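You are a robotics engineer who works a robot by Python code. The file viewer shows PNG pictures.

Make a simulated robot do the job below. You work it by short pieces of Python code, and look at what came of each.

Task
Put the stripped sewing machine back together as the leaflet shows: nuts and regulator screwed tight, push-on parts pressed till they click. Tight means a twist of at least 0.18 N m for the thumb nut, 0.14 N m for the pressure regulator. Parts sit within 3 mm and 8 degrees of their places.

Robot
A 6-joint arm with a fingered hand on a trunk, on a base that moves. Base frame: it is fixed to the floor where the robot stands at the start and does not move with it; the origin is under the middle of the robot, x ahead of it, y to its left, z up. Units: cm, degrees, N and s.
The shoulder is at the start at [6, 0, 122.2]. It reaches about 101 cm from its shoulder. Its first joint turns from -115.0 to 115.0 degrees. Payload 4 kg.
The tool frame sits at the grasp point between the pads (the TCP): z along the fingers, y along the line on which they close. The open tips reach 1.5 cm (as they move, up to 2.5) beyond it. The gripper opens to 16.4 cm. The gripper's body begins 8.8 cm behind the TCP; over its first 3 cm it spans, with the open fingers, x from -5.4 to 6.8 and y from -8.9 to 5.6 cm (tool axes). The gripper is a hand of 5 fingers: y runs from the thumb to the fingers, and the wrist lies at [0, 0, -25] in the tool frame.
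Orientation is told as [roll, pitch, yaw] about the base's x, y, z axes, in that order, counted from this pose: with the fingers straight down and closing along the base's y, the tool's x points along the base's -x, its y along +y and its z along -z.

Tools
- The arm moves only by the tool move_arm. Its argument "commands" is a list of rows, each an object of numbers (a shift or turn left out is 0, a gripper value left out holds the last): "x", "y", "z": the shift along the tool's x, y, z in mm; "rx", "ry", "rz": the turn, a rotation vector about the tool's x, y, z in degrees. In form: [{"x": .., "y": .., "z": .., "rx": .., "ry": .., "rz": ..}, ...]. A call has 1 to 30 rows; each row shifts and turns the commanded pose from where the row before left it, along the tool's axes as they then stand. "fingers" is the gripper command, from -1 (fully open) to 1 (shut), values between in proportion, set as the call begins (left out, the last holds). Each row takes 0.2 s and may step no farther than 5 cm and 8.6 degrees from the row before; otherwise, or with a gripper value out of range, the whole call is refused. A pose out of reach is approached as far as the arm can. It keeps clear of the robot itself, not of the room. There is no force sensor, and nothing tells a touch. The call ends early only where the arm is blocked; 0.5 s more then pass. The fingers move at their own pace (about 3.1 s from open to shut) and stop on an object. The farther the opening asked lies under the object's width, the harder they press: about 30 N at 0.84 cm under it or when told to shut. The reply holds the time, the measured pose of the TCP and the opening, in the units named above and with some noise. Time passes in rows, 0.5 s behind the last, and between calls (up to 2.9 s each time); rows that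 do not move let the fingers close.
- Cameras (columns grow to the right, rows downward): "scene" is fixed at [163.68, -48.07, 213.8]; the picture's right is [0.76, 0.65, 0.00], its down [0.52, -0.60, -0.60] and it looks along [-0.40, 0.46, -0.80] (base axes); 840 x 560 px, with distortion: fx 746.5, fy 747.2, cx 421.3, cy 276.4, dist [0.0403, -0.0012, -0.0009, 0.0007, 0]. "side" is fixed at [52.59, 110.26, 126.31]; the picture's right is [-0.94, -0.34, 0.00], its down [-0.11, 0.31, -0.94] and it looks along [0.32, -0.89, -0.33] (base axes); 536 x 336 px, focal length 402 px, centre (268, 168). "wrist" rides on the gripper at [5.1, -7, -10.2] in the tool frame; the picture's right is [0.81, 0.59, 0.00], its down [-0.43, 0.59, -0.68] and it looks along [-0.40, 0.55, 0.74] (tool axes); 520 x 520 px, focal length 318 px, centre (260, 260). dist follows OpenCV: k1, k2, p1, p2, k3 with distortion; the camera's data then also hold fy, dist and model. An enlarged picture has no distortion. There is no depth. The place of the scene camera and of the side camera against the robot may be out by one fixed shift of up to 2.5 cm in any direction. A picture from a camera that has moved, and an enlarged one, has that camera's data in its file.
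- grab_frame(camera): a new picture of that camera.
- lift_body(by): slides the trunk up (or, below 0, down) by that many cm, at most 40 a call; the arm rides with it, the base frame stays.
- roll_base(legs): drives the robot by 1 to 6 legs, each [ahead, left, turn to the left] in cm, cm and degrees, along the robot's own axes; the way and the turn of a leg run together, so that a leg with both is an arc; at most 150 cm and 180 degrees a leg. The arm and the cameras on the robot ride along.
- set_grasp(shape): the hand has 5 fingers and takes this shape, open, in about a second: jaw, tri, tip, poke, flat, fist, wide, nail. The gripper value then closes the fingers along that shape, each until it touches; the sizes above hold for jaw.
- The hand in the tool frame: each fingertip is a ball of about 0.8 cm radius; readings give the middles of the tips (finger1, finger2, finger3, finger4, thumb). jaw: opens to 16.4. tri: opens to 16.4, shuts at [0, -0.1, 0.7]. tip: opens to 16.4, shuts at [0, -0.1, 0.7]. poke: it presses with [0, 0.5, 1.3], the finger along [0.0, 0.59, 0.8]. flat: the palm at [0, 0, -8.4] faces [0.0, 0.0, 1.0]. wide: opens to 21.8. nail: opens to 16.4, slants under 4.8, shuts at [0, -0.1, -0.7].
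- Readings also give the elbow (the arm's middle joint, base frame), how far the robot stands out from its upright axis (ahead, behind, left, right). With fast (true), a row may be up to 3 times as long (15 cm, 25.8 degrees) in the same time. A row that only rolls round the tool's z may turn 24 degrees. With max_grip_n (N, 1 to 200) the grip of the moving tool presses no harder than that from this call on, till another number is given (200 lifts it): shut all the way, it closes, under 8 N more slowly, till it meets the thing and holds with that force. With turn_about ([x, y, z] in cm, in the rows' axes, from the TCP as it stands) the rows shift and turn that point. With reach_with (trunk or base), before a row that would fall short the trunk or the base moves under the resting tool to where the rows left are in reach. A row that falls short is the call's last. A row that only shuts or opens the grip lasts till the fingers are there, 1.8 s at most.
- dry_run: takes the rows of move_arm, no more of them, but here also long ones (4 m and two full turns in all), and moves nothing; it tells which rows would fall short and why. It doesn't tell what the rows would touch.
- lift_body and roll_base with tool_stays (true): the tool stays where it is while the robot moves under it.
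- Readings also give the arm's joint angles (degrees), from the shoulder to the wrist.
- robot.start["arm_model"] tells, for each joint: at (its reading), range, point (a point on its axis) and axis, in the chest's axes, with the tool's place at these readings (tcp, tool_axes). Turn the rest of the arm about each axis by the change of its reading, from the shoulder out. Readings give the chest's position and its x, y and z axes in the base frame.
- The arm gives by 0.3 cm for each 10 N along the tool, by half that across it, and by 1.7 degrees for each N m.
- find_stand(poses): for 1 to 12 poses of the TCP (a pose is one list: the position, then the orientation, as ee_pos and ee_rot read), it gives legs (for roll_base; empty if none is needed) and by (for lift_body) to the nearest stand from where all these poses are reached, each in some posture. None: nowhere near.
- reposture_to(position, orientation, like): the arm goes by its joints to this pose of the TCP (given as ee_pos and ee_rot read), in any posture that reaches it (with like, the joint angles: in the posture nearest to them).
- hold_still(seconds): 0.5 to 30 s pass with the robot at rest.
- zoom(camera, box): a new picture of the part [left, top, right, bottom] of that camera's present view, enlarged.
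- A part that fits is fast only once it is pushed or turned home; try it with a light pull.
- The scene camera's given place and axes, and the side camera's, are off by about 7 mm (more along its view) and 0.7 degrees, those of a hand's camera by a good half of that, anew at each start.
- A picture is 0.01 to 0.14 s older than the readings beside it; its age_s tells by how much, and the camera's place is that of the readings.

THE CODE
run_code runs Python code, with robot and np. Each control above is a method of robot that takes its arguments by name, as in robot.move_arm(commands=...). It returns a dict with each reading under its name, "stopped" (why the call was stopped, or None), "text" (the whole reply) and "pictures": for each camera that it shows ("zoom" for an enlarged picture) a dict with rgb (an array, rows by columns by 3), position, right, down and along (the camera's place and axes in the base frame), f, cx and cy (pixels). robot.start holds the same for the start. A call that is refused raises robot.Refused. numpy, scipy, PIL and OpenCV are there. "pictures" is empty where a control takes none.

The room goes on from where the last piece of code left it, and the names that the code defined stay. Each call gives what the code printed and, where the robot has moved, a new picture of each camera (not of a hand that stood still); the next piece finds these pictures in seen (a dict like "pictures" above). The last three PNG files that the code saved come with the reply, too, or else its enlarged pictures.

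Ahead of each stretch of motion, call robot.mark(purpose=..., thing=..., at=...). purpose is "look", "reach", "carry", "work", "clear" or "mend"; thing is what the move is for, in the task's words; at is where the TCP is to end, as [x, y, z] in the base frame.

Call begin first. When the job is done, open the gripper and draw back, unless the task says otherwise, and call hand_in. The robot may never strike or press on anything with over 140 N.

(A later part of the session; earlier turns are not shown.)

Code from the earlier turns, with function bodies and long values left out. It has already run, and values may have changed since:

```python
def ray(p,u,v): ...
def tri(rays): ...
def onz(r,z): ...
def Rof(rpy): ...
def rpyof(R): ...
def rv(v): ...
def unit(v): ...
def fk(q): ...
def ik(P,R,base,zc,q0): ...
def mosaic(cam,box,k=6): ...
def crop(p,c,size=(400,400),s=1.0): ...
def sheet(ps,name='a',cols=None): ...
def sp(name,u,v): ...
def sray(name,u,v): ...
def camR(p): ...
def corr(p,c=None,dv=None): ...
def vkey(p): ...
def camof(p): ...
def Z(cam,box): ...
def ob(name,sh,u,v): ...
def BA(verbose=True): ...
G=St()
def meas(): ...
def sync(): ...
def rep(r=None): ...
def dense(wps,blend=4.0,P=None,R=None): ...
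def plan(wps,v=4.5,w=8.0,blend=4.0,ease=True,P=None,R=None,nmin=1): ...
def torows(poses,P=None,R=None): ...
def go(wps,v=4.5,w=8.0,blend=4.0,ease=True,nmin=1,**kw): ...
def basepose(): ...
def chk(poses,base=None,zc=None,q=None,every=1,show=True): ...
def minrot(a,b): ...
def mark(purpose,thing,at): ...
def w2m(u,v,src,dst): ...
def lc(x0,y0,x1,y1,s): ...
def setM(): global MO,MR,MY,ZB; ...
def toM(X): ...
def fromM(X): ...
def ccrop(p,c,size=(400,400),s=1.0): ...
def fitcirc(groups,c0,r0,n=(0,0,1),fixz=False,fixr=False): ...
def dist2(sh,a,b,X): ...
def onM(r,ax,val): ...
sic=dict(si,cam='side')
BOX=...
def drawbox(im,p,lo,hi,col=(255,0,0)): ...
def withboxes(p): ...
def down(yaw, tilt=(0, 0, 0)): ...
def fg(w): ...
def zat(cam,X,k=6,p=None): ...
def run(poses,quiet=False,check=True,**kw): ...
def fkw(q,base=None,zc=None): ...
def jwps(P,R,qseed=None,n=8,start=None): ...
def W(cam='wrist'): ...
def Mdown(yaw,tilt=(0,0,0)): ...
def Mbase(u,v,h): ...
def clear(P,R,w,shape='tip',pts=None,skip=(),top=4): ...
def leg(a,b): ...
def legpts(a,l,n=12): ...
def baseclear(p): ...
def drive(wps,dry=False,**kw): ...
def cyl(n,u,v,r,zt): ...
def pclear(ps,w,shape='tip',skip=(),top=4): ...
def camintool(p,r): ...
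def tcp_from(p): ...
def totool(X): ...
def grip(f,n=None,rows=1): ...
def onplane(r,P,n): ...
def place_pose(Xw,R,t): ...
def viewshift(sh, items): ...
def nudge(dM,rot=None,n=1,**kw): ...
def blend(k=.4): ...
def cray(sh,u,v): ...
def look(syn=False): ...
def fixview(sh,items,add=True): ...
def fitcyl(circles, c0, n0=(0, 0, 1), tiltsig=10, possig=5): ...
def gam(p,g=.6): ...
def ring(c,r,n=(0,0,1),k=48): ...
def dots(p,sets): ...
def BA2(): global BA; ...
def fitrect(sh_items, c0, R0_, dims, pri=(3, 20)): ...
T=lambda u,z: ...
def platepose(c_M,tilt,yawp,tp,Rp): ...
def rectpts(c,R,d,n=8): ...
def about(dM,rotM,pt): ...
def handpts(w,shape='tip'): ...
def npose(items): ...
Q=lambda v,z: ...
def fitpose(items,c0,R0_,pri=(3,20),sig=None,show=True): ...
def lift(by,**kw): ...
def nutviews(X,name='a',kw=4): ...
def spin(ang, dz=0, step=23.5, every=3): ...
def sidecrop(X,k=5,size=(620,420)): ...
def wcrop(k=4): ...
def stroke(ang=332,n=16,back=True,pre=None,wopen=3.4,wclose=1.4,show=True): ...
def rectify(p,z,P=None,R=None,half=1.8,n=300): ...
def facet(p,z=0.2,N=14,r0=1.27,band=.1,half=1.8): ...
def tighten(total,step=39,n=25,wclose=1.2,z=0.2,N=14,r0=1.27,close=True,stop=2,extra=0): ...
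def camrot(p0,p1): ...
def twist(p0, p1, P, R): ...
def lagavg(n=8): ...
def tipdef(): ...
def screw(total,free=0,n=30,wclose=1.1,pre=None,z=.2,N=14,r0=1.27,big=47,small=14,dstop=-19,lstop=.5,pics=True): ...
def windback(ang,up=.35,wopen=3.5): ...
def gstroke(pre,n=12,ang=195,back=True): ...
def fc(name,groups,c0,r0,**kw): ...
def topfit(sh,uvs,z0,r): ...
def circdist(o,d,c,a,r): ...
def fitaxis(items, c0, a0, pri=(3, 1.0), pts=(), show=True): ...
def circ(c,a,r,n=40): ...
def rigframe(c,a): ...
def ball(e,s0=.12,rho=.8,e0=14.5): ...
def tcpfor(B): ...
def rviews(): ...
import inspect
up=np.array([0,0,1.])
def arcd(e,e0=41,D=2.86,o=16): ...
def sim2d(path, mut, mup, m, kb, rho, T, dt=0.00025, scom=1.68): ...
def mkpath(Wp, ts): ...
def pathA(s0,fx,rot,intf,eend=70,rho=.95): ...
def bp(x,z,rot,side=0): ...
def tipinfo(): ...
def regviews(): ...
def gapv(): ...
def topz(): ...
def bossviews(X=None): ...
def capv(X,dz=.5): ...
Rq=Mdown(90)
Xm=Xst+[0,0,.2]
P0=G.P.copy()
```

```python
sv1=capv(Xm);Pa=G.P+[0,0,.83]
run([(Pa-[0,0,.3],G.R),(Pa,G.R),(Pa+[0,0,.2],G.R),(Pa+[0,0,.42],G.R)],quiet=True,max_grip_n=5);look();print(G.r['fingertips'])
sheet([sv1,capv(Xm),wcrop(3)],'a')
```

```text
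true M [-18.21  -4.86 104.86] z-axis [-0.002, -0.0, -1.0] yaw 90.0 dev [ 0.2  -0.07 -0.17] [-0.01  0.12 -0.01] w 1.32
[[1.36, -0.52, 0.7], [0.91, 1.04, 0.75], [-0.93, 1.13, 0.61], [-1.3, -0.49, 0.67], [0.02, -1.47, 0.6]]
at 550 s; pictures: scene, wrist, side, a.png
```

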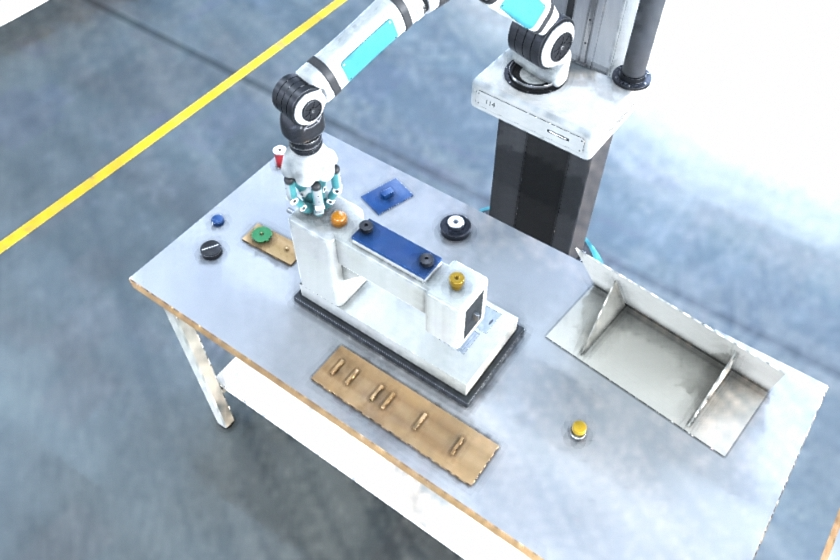

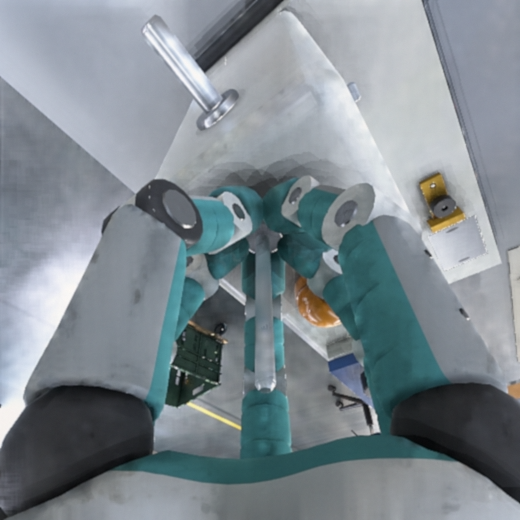

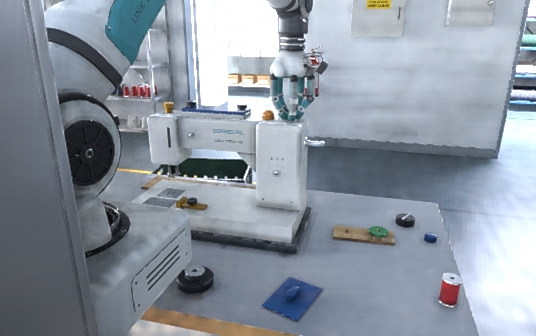

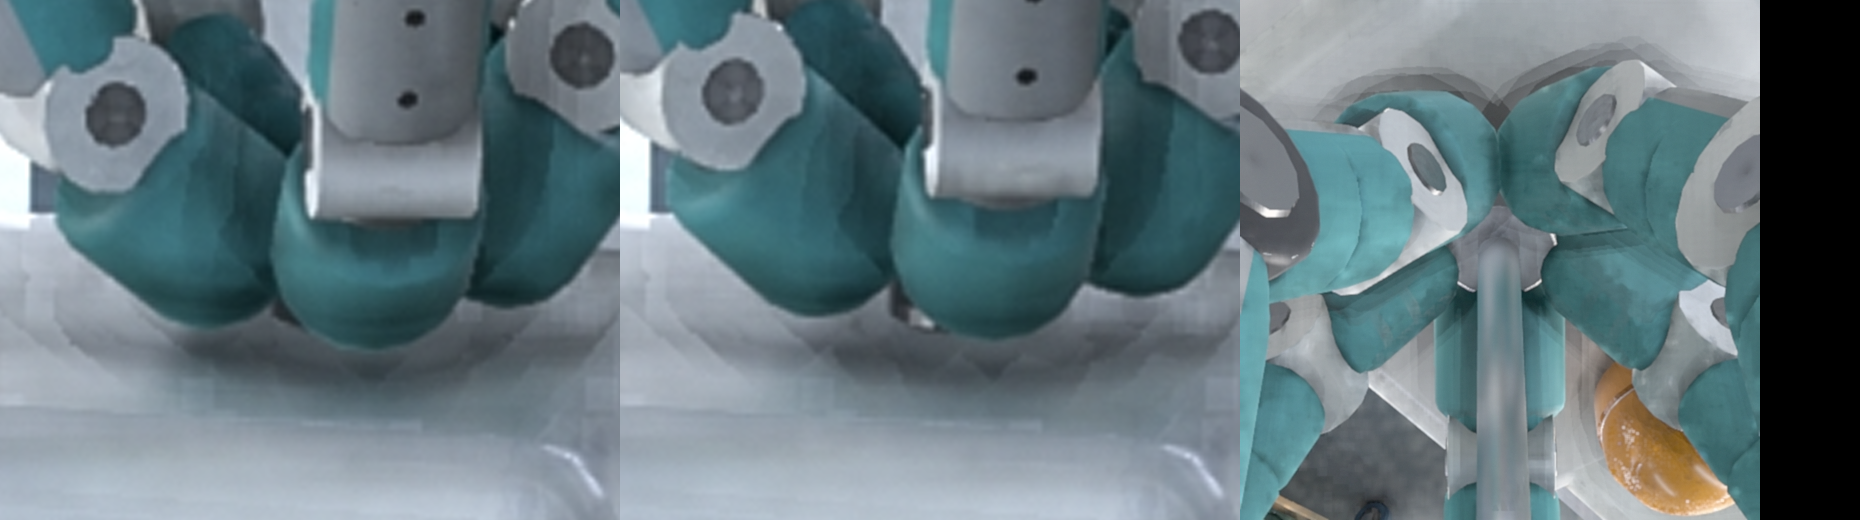

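```python
b,z=basepose();print(z)
for dz in (0,3,5,7,9,12):
    out=[]
    for P in ([-41.75,-1.92,77.4],[-55.12,20.09,78.5],[-18.28,-4.82,113.6],[-18.28,-4.82,116.5],[-18.28,-4.82,118]):
        q,e,_=ik(fromM(P),Mdown(90),b,z+dz,[25,50,0,70,0,60,-110]);out.append('q4 %.0f q6 %.0f e%.1f'%(q[3],q[5],e))
    print(dz,out)
Xsp=fromM([-55.12,20.09,77.5])
sheet([crop(zat('side',Xsp,6),Xsp,(520,620),2.4),crop(zat('scene',Xsp,6),Xsp,(520,620),2.8)],'a')
```

```text
113.18
0 ['q4 54 q6 56 e0.0', 'q4 78 q6 45 e0.0', 'q4 64 q6 81 e0.5', 'q4 65 q6 81 e1.7', 'q4 65 q6 81 e2.3']
3 ['q4 52 q6 55 e0.0', 'q4 77 q6 43 e0.0', 'q4 66 q6 79 e0.0', 'q4 64 q6 81 e0.4', 'q4 65 q6 81 e1.0']
5 ['q4 50 q6 54 e0.0', 'q4 75 q6 42 e0.0', 'q4 68 q6 76 e0.0', 'q4 65 q6 80 e0.0', 'q4 64 q6 81 e0.2']
7 ['q4 48 q6 54 e0.0', 'q4 74 q6 41 e0.0', 'q4 70 q6 74 e0.0', 'q4 67 q6 77 e0.0', 'q4 66 q6 79 e0.0']
9 ['q4 45 q6 53 e0.0', 'q4 72 q6 40 e0.0', 'q4 72 q6 71 e0.0', 'q4 69 q6 75 e0.0', 'q4 68 q6 77 e0.0']
12 ['q4 40 q6 53 e0.0', 'q4 70 q6 39 e0.0', 'q4 74 q6 68 e0.0', 'q4 72 q6 71 e0.0', 'q4 71 q6 73 e0.0']
at 550 s; pictures: a.png
```

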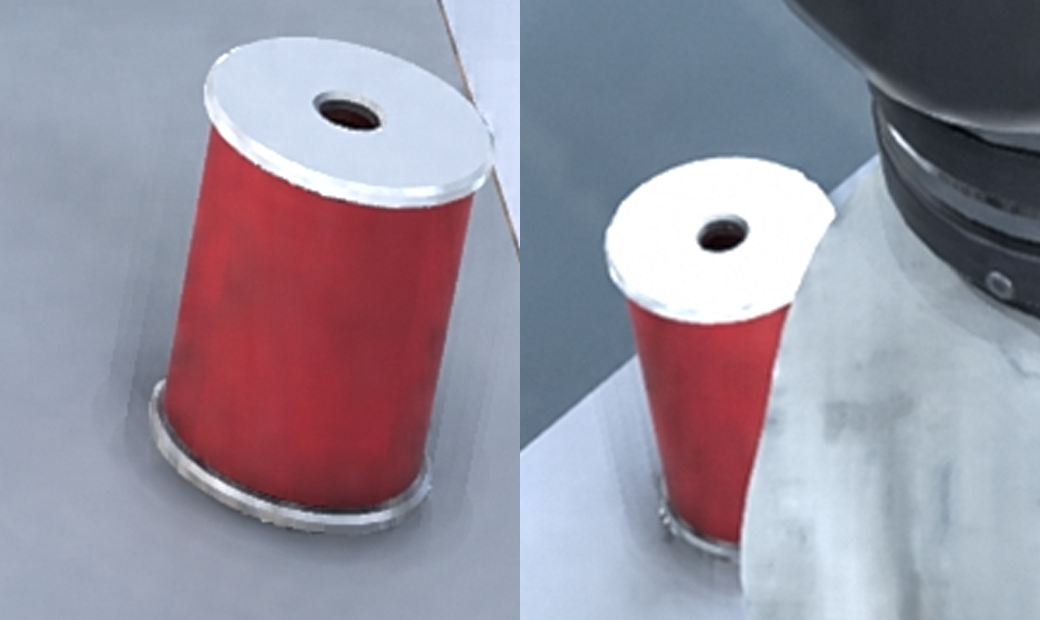

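```python
mark('clear','spool pin',G.P+[0,0,8.8])
run([(G.P+MR@np.array([.1,0,0]),G.R)]*2,quiet=True,fingers=fg(3.8));lift(8.8);look()
Xk=fromM([-18.25,-4.81,102.83])
S=[circ(Xk,up,.86),circ(Xk+[0,0,1.48],up,.86),[Xk+[0,0,8.24]]]
sheet([dots(crop(zat('side',Xk+[0,0,4],6),Xk+[0,0,5],(400,700),2.8),S),crop(zat('side',Xk,6),Xk+[0,0,1.3],(620,520),6),dots(crop(zat('scene',Xk+[0,0,3],6),Xk+[0,0,3],(560,700),2.6),S)],'a')
```

```text
chest 113.19 121.97 None meas-track [ 0.23 -0.09  0.14]
  true M [-18.21  -4.82 113.74] z-axis [-0.003, -0.0, -1.0] yaw 90.0 dev [ 0.1  -0.03 -0.09] [-0.03  0.15 -0.01] w 3.79
at 553 s; pictures: scene, wrist, side, a.png
```

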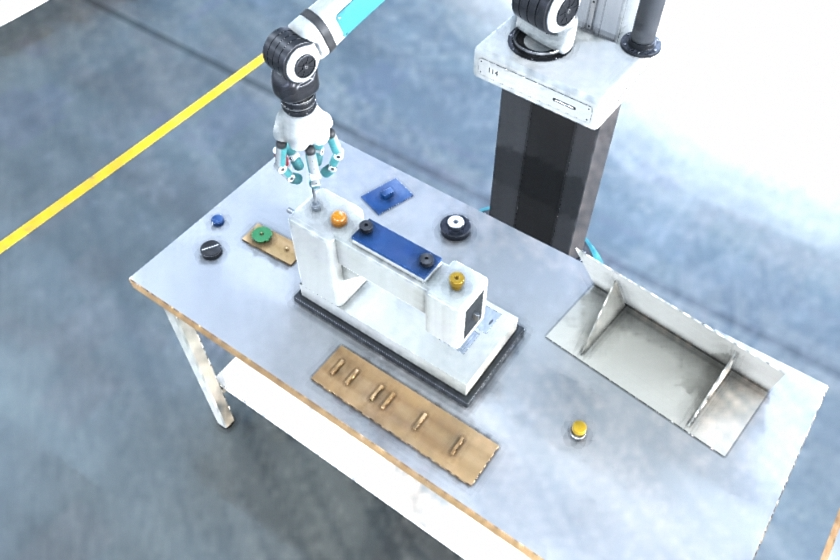

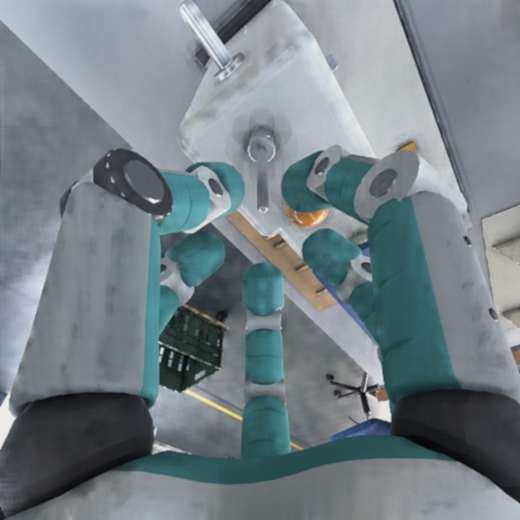

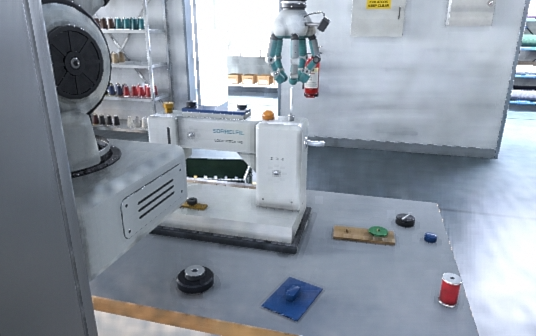

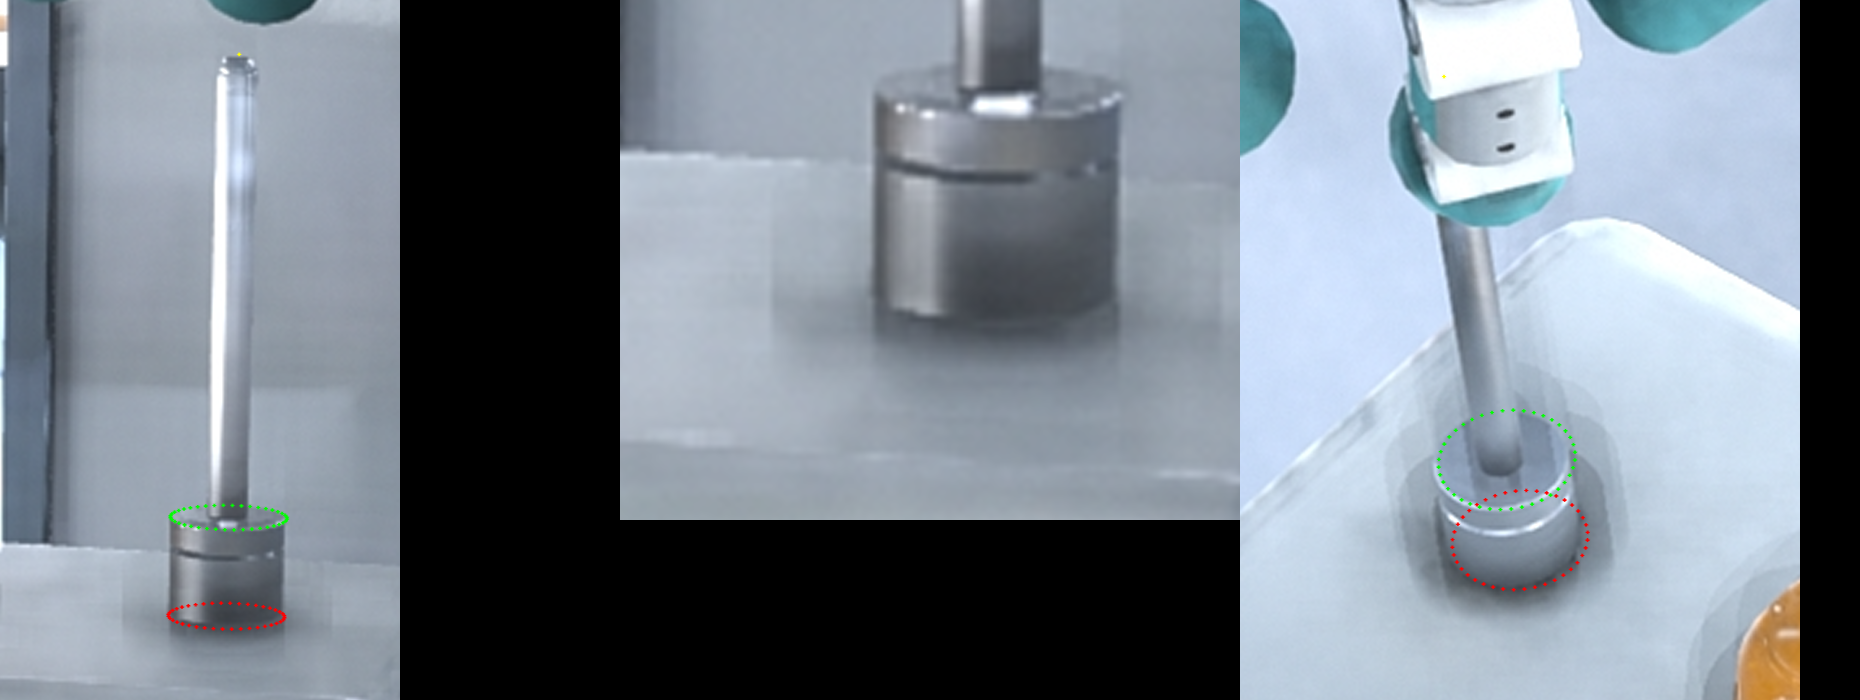

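```python
BOX['spstud']=([-19.15,-5.7,102.8],[-17.4,-3.95,111.1]);blend(.5)
Xf=fromM([-41.75,-1.92,77.4]);Xrod=fromM([-18.25,-4.81,111.03])
ps=plan([(fromM([-27,-3.5,113.5]),Rq),(fromM([-40,-2,101]),Rq),(Xf+[0,0,3.2],Rq)],v=4.6,blend=7);pclear(ps,6.4,'jaw')
mark('reach','green felt disc',Xf)
run(ps,quiet=True,fingers=fg(6.4));look();nutviews(Xf-[0,0,.8],kw=3)
```

```text
12 rows, ikerr 0.00 q end [  30.   77.    0.   50.   -0.   54. -122.] min [  13.   37.    0.   50.   -0.   54. -122.] max [  30.   77.    0.   71.   -0.   72. -105.] [(1.2, 'spstud', 'f3', 0), (1.69, 'spstud', 'f2', 0), (1.83, 'felt', 'f2', 11), (1.83, 'felt', 'f3', 11)]
  true M [-41.66  -1.67  80.77] z-axis [0.0, -0.001, -1.0] yaw 90.0 dev [0.09 0.25 0.17] [-0.05 -0.02  0.  ] w 6.43
at 556 s; pictures: scene, wrist, side, a.png
```

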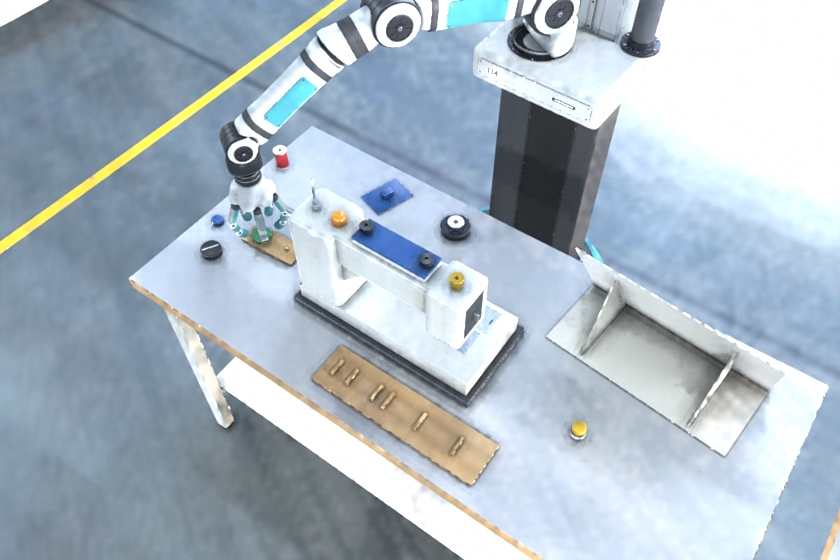

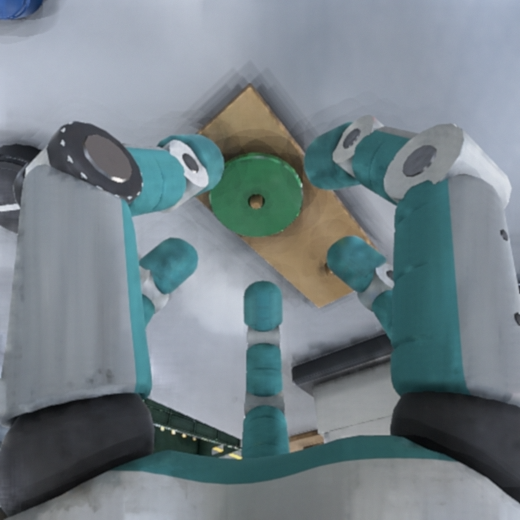

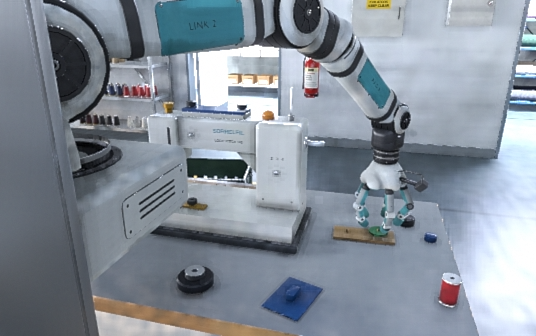

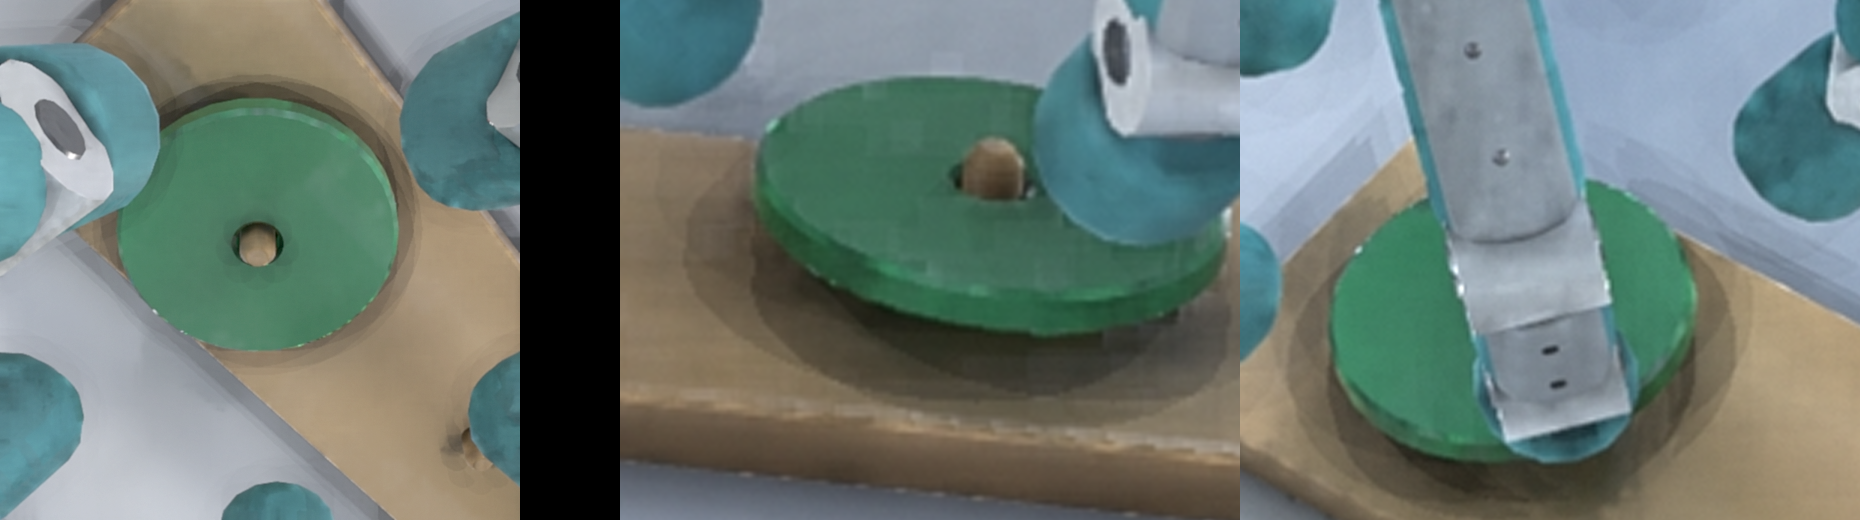

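```python
wp=[(118,235),(128,185),(200,120),(260,108),(320,121),(375,170),(397,230),(375,295),(320,338),(258,350),(190,335),(135,285)]
c1,r1=fc('felt w',[('a',wp)],fromM([-41.75,-1.92,76.8]),2.4,fixz=True)
c2,r2=fc('felt w free z',[('a',wp)],fromM([-41.75,-1.92,76.8]),2.42,fixr=True)
c3,r3=fc('felt all',[('a',wp+[(758,160),(790,108),(860,82),(940,76),(1020,85),(780,210),(860,255),(950,283),(1060,295),(1160,285),(1332,320),(1360,250),(1420,203),(1600,184),(1660,215),(1695,280)])],fromM([-41.75,-1.92,76.8]),2.4)
print('tool',((c1-G.aP)@G.aR).round(2),((c2-G.aP)@G.aR).round(2),toM(c1)-toM(G.aP))
```

```text
felt w [-41.66  -2.05  76.8 ] 2.401 0.04
felt w free z [-41.6   -2.09  76.69] 2.42 0.041
felt all [-41.71  -1.99  76.86] 2.392 0.073
tool [-0.38 -0.    3.97] [-0.42  0.05  4.08] [-0.   -0.38 -3.97]
at 556 s; pictures: none, as the robot has not moved
```

```python
P0=G.P+MR@np.array([-.07,-.33,0])
run([(P0-[0,0,z],G.R) for z in (1.0,2.2,3.0,3.33)],quiet=True);look()
run([(G.P,G.R)]*4,quiet=True,fingers=fg(3.9),max_grip_n=4);look();print(G.r['fingertips'])
mark('carry','green felt disc',Xrod+[0,0,-5.5])
run([(G.P+[0,0,z],G.R) for z in (.5,1.3,2.2,3.0)],quiet=True);look();print(G.r['fingertips']);nutviews(G.aP-[0,0,1.3],kw=3)
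```

```text
true M [-41.71  -2.15  77.37] z-axis [-0.001, -0.001, -1.0] yaw 90.0 dev [0.11 0.1  0.1 ] [-0.04  0.05 -0.02] w 6.43
  true M [-41.73  -2.13  77.33] z-axis [-0.001, -0.001, -1.0] yaw 90.0 dev [0.09 0.12 0.06] [-0.04  0.06 -0.02] w 4.59
[[2.85, -0.89, 0.57], [1.75, 2.32, 0.59], [-1.82, 2.57, 0.63], [-2.89, -0.9, 0.64], [-0.03, -3.01, 0.52]]
  true M [-41.8   -2.33  80.26] z-axis [-0.001, -0.001, -1.0] yaw 90.0 dev [ 0.02 -0.08 -0.01] [-0.06  0.08 -0.02] w 4.53
[[2.85, -0.89, 0.57], [1.69, 2.5, 0.6], [-1.77, 2.34, 0.7], [-2.89, -0.9, 0.64], [0.0, -2.87, 0.61]]
at 560 s; pictures: scene, wrist, side, a.png
```

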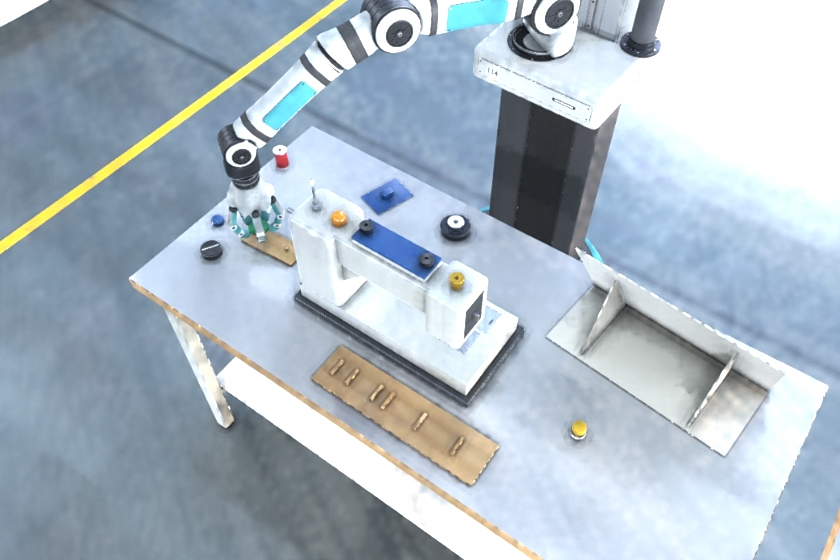

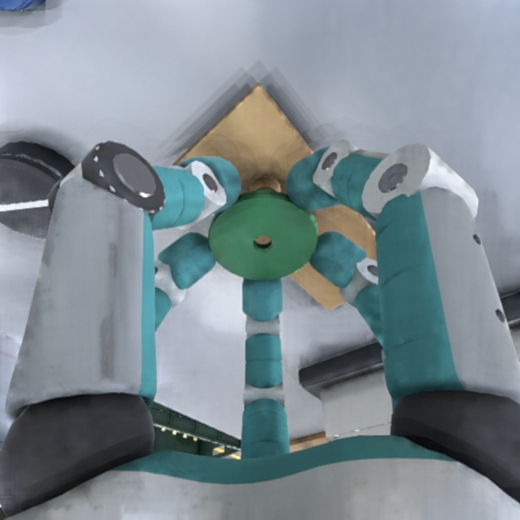

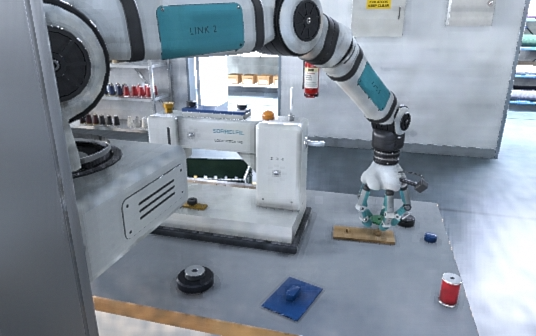

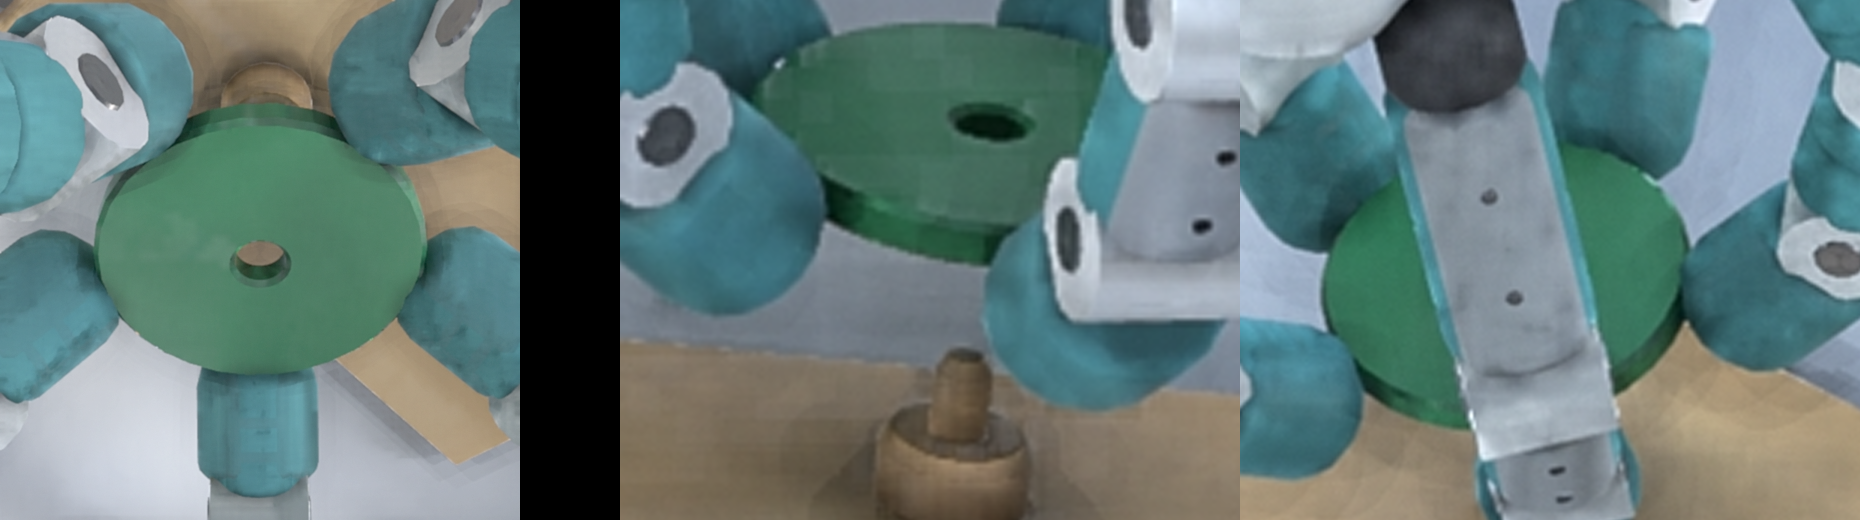

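```python
Xh_,e=tri([cray('a',260,263),cray('a',991,122)]);fT=(Xh_-G.aP)@G.aR;print(fT.round(2),e)
blend(.5)
Ph=np.r_[(Xrod-Rq@np.r_[fT[:2],0])[:2],113.3]
ps=plan([(fromM([-41,-2,96]),Rq),(fromM([-31,-3.3,113.6]),Rq),(Ph+[0,0,.3],Rq),(Ph,Rq)],v=3.6,blend=6);pclear(ps,4.6,'jaw',skip=('felt',))
run(ps,quiet=True);look();print(G.r['fingertips'])
def rodviews(dz=1):
    X=Xrod+[0,0,dz];sheet([gam(zat('wrist',X,3,G.w),.9),crop(zat('side',X,6),X+[0,0,.6],(620,520),3.4),crop(zat('scene',X,6),X,(620,520),2.4)],'a')
rodviews()
```

```text
[-0.08  0.11  0.41] [0. 0.]
15 rows, ikerr 0.00 q end [  11.   37.    0.   72.   -0.   71. -102.] min [  11.   37.    0.   50.   -0.   55. -122.] max [  30.   75.    0.   72.   -0.   73. -102.] [(0.88, 'spstud', 'f3', 12), (1.21, 'spstud', 'f2', 13), (1.51, 'spstud', 'f4', 14), (1.66, 'spstud', 'f1', 14)]
  true M [-18.21  -4.86 113.35] z-axis [0.003, -0.0, -1.0] yaw 90.0 dev [ 0.16 -0.13  0.05] [-0.01 -0.15 -0.03] w 3.82
[[2.52, -0.98, 0.57], [1.56, 2.18, 0.5], [-1.63, 2.19, 0.72], [-2.64, -0.82, 0.74], [0.05, -2.87, 0.68]]
at 563 s; pictures: scene, wrist, side, a.png
```

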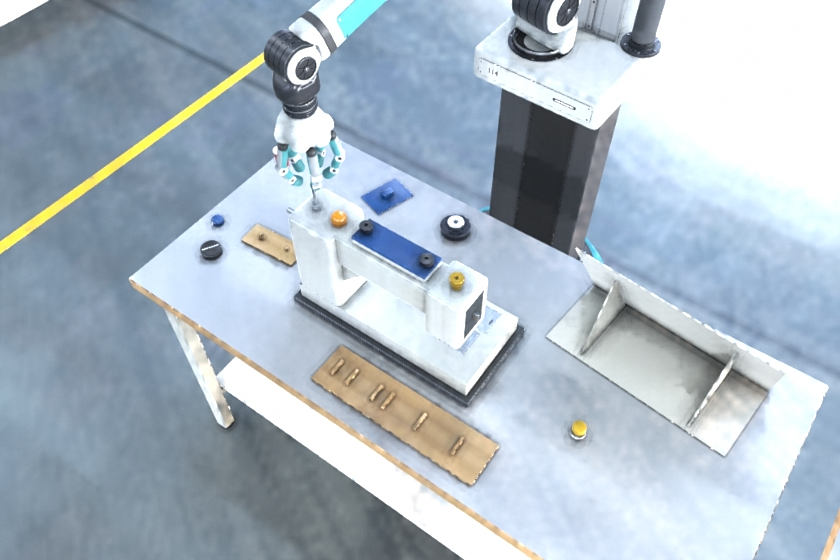

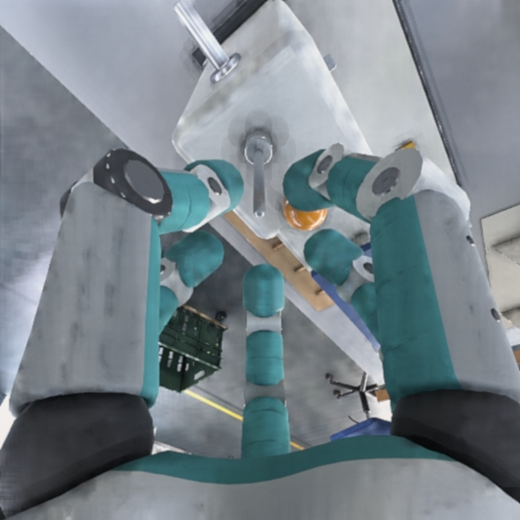

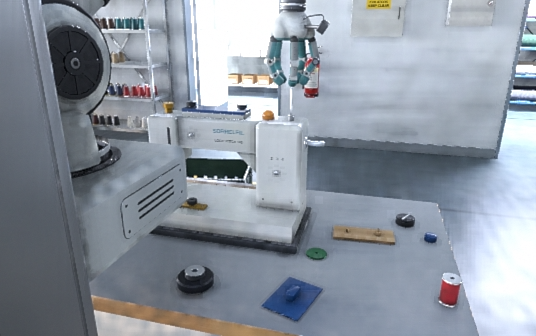

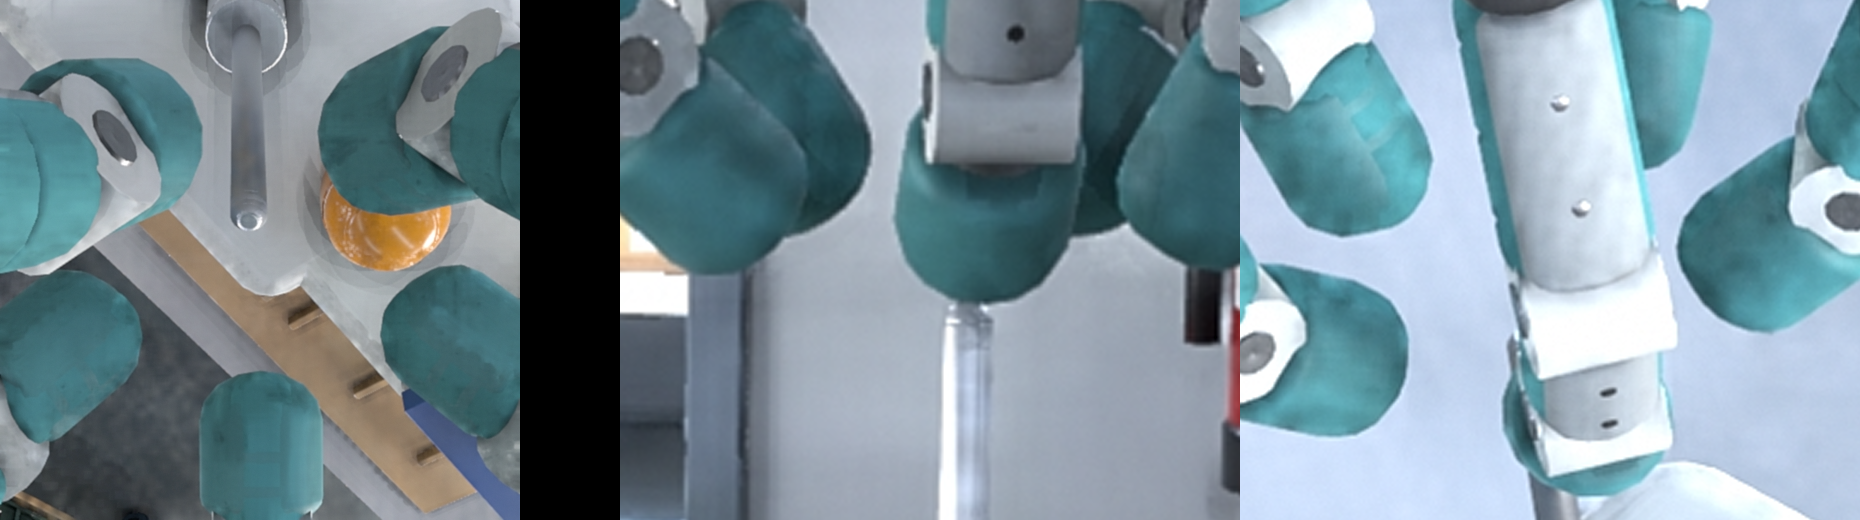

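```python
o,d=ray(corr(sic),316,253);Xf=onz((o,d),75.15);print(toM(Xf))
sheet([crop(zat('side',Xf,6),Xf,(620,520),2.2),crop(zat('scene',Xf,6),Xf,(620,520),1.6),crop(zat('side',Xf,3),Xf,(620,520),1.2)],'a')
print(robot.start['text'][:3000])
```

```text
[-27.89   9.79  75.15]
time: 0.0
ee_pos: [48.42, -10.65, 121.98]
ee_rot: [-0.1, 0.0, -0.1]
width: 16.39
shape: jaw
fingertips: [[8.53, -2.81, 0.75], [5.31, 7.24, 0.77], [-5.3, 7.3, 0.75], [-8.5, -2.84, 0.71], [-0.04, -9.01, 0.69]]
joint angles: [14.1, 0.8, 0.0, 109.5, 0.0, 69.7, -104.1]
elbow: [10.33, -1.05, 157.41]
trunk travel left (down, up): [-75.0, 24.0]
robot x, y, heading: [-0.23, -0.51, 0.1]
stands out: [58.1, 30.8, 30.8, 30.8]
chest position: [0.02, 0.07, 122.23]
chest axes: [[1.0, 0.0, -0.0008], [0.0, 1.0, -0.0006], [0.0008, 0.0006, 1.0]]
at 563 s; pictures: a.png
```

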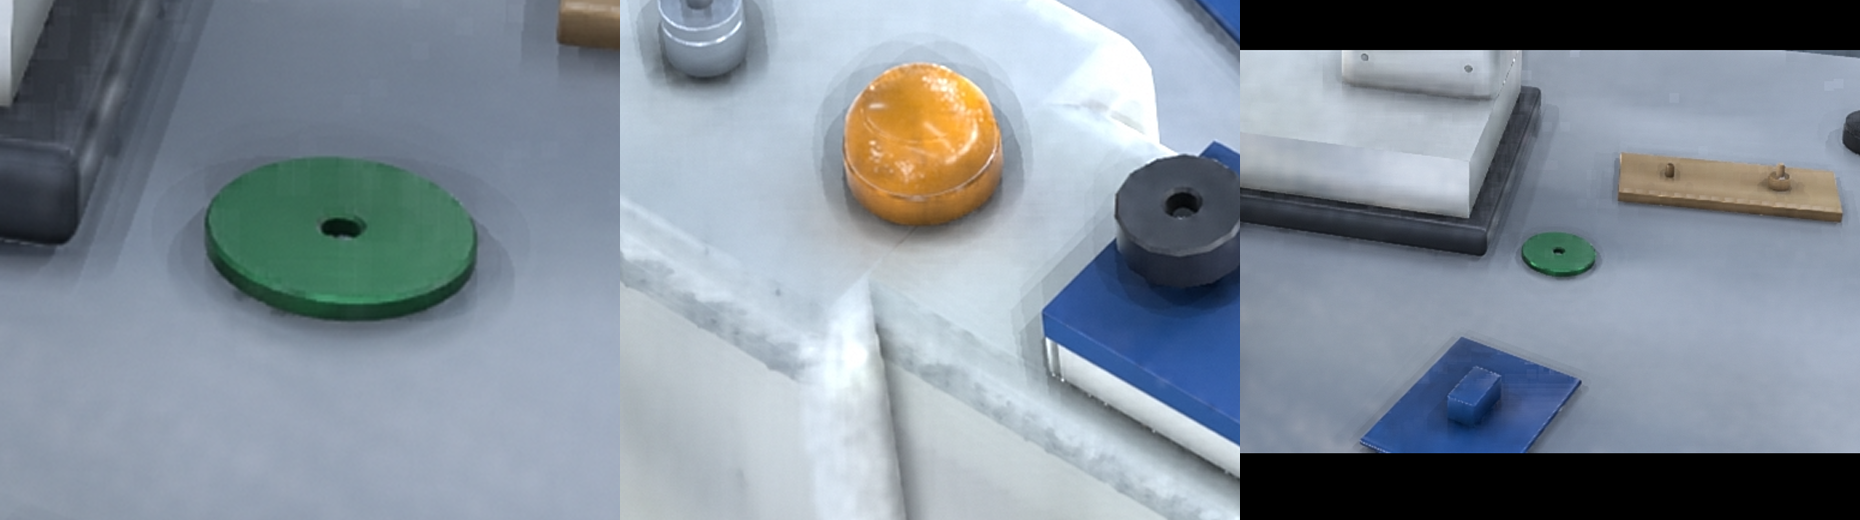

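```python
Xf=fromM([-27.89,9.79,75.15]);Rn=Mdown(25)
BOX['felt']=([-42.6,-2.8,74.7],[-40.9,-1.1,77.25]);BOX['plate_h']=([-28.2,24.5,74.7],[-23.8,29.5,76.8]);BOX['fplate']=([-31.3,20.4,74.7],[-20.6,33.3,75.15])
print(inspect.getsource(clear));
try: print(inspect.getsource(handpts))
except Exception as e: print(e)
ps=plan([(fromM([-24,6,113]),Mdown(65)),(fromM([-29,11,98]),Mdown(35)),(Xf+[0,0,9],Rn),(Xf+[0,0,4.3],Rn)],v=4.4,blend=5);pclear(ps,5.6,'tip',top=6)
```

```text
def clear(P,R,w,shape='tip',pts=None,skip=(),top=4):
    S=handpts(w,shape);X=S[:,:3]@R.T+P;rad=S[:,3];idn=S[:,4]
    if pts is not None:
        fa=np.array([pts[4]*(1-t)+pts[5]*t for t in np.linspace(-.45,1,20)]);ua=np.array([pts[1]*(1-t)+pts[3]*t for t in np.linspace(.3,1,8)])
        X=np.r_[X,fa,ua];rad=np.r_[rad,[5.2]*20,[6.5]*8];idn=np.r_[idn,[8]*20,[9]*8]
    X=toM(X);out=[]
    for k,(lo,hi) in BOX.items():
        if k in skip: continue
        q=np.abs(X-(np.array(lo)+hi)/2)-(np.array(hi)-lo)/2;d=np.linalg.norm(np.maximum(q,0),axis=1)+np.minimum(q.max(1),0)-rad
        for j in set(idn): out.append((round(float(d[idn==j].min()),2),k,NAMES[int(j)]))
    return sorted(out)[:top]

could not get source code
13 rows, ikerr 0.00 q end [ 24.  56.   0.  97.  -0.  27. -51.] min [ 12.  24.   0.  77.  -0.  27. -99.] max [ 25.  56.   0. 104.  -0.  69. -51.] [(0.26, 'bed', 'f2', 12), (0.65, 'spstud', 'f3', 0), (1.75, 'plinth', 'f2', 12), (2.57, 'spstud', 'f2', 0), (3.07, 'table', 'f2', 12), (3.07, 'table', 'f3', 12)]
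at 563 s; pictures: none, as the robot has not moved
```

```python
for y in (0,5,10,15,20,215,225,235):
    print(y,[clear(Xf+[0,0,dz],Mdown(y),5.6,'tip',None,('table',),3) for dz in (1.2,)],clear(Xf+[0,0,4.3],Mdown(y),5.6,'tip',None,('table',),1))
S=handpts(5.6,'tip');print(np.round(S[S[:,4]==1],1),np.round(S[S[:,4]==0],1))
print([ (i,l[2].get('shape'),l[2]['width'],l[2]['fingertips']) for i,l in enumerate(G.log) if l[2].get('shape') in ('nail','tip','tri')][::8])
```

```text
0 [[(0.91, 'plinth', 'f2'), (1.17, 'bed', 'f2'), (1.19, 'bed', 'f1')]] [(1.69, 'bed', 'f2')]
5 [[(0.61, 'plinth', 'f2'), (0.77, 'bed', 'f2'), (1.72, 'bed', 'f1')]] [(1.34, 'bed', 'f2')]
10 [[(0.35, 'plinth', 'f2'), (0.4, 'bed', 'f2'), (2.19, 'bed', 'f1')]] [(1.02, 'bed', 'f2')]
15 [[(0.05, 'bed', 'f2'), (0.13, 'plinth', 'f2'), (2.64, 'bed', 'f1')]] [(0.73, 'bed', 'f2')]
20 [[(-0.25, 'bed', 'f2'), (-0.08, 'plinth', 'f2'), (3.09, 'bed', 'f1')]] [(0.48, 'bed', 'f2')]
215 [[(0.95, 'board1', 'f1'), (0.97, 'plinth', 'thumb'), (1.08, 'bed', 'f4')]] [(1.77, 'bed', 'thumb')]
225 [[(0.4, 'plinth', 'thumb'), (0.47, 'bed', 'thumb'), (0.95, 'board1', 'f1')]] [(1.08, 'bed', 'thumb')]
235 [[(-0.19, 'bed', 'thumb'), (-0.04, 'plinth', 'thumb'), (0.36, 'pillar', 'cam')]] [(0.36, 'pillar', 'cam')]
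[[ 2.5  3.5 -8.3  1.3  1. ]
 [ 2.7  3.7 -7.4  1.3  1. ]
 [ 2.9  4.  -6.5  1.3  1. ]
 [ 3.1  4.3 -5.6  1.3  1. ]
 [ 3.3  4.5 -4.7  1.3  1. ]
 [ 3.5  4.8 -3.8  1.2  1. ]
 [ 3.5  4.8 -3.8  1.2  1. ]
 [ 3.3  4.6 -3.2  1.2  1. ]
 [ 3.2  4.4 -2.7  1.2  1. ]
 [ 3.1  4.3 -2.1  1.2  1. ]
 [ 3.   4.1 -1.6  1.1  1. ]
 [ 2.9  4.  -1.   1.1  1. ]
 [ 2.9  4.  -1.   1.1  1. ]
 [ 2.7  3.7 -0.7  1.1  1. ]
 [ 2.6  3.5 -0.3  1.1  1. ]
 [ 2.4  3.3  0.   1.   1. ]
 [ 2.3  3.1  0.4  1.   1. ]
 [ 2.1  2.9  0.7  1.   1. ]] [[ 4.1 -1.3 -8.3  1.3  0. ]
 [ 4.7 -1.5 -7.6  1.2  0. ]
 [ 5.4 -1.7 -6.9  1.2  0. ]
 [ 6.  -2.  -6.3  1.2  0. ]
 [ 6.7 -2.2 -5.6  1.1  0. ]
 [ 7.3 -2.4 -4.9  1.   0. ]
 [ 7.3 -2.4 -4.9  1.   0. ]
 [ 7.8 -2.5 -4.5  1.   0. ]
 [ 8.3 -2.7 -4.   1.   0. ]
 [ 8.7 -2.8 -3.6  1.   0. ]
 [ 9.2 -3.  -3.1  1.   0. ]
 [ 9.7 -3.2 -2.7  1.   0. ]
 [ 9.7 -3.2 -2.7  1.   0. ]
 [10.  -3.3 -2.4  1.   0. ]
 [10.4 -3.4 -2.1  1.   0. ]
 [10.7 -3.5 -1.7  1.   0. ]
 [11.  -3.6 -1.4  1.   0. ]
 [11.4 -3.7 -1.1  1.   0. ]]
[(1, 'tip', 10.99, [[11.37, -3.79, -1.16], [3.44, 4.58, 0.6], [-3.37, 4.62, 0.69], [-11.37, -3.73, -1.05], [0.0, -6.47, 0.74]]), (9, 'tip', 3.13, [[8.89, -2.88, 0.56], [1.24, 1.93, 0.62], [-1.54, 2.03, 0.73], [-8.9, -2.95, 0.47], [0.02, -2.35, 0.7]]), (17, 'tip', 7.91, [[11.06, -3.57, -0.95], [2.81, 3.78, 0.62], [-2.84, 3.83, 0.74], [-11.2, -3.58, -1.04], [0.01, -4.74, 0.66]]), (25, 'tip', 6.53, [[8.87, -2.9, 0.49], [2.39, 3.02, 0.6], [-2.21, 2.87, 0.68], [-9.79, -3.23, 0.1], [-0.01, -4.14, 0.7]]), (60, 'tip', 16.36, [[11.13, -3.61, -1.06], [5.32, 7.28, 0.66], [-5.34, 7.16, 0.71], [-11.27, -3.71, -1.1], [0.03, -9.0, 0.66]]), (68, 'tip', 6.15, [[9.48, -3.08, 0.23], [2.15, 2.93, 0.61], [-2.19, 2.84, 0.61], [-9.94, -3.25, 0.11], [0.03, -3.83, 0.65]])]
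at 563 s; pictures: none, as the robot has not moved
```

```python
Rn=Mdown(2);mark('mend','green felt disc',Xf+[0,0,.1])
G.r=robot.set_grasp(shape='nail');print(G.r['fingertips'],G.r['width'])
ps=plan([(fromM([-24,7,113.5]),Mdown(55)),(fromM([-30,12,98]),Mdown(12)),(Xf+MR@np.array([-.8,.3,9]),Rn),(Xf+MR@np.array([-.5,0,4.0]),Rn)],v=4.4,blend=5);pclear(ps,5.6,'tip',top=6)
run(ps,quiet=True,fingers=fg(5.6),max_grip_n=5);look();print(G.r['fingertips'])
def feltviews(k=2.2):
    X=G.aP-[0,0,1.5];sheet([gam(zat('wrist',X,k,G.w),.8),crop(zat('side',X,6),X+[0,0,.5],(1240,620),3)],'a',2)
feltviews()
```

```text
[[10.46, -3.41, -0.38], [4.89, 6.67, 0.87], [-4.95, 6.75, 0.83], [-10.37, -3.38, -0.37], [-0.02, -8.61, 0.76]] 15.46
16 rows, ikerr 0.00 q end [ 25.  56.   0.  97.  -0.  27. -28.] min [ 12.  23.   0.  76.  -0.  27. -99.] max [ 27.  56.   0. 105.  -0.  70. -28.] [(0.69, 'spstud', 'f3', 1), (1.95, 'bed', 'f2', 15), (2.35, 'spstud', 'f2', 0), (2.47, 'bed', 'f1', 15), (2.58, 'plinth', 'f2', 15), (2.77, 'table', 'f2', 15)]
  true M [-28.24   9.76  79.13] z-axis [0.006, 0.003, -1.0] yaw 1.7 dev [ 0.15 -0.03 -0.02] [ 0.17 -0.34 -0.25] w 5.54
[[11.32, -3.65, -1.11], [2.08, 2.89, -0.3], [-2.11, 2.88, -0.28], [-11.23, -3.65, -1.09], [0.03, -3.52, -0.35]]
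at 568 s; pictures: scene, wrist, side
```

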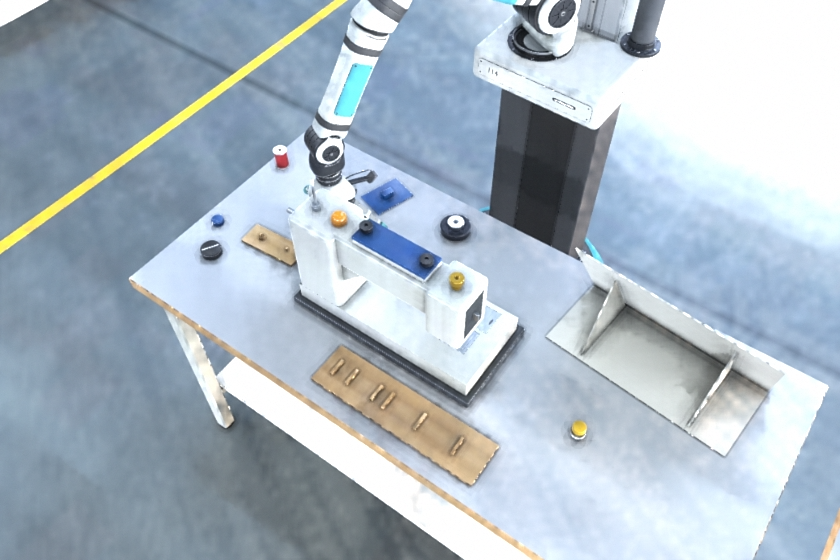

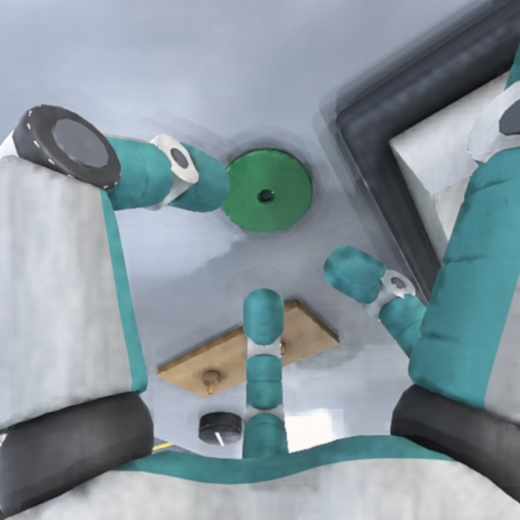

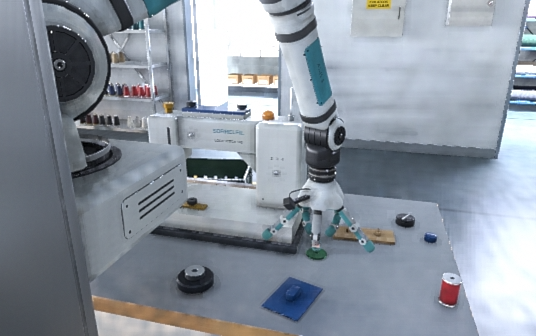

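```python
def feltviews(k=2.2):
    X=G.aP-[0,0,1.5];sheet([gam(zat('wrist',X,k,G.w),.8),crop(zat('side',X,6),X+[0,0,.5],(900,700),2.4)],'a',2)
feltviews()
```

```text
at 568 s; pictures: a.png
```

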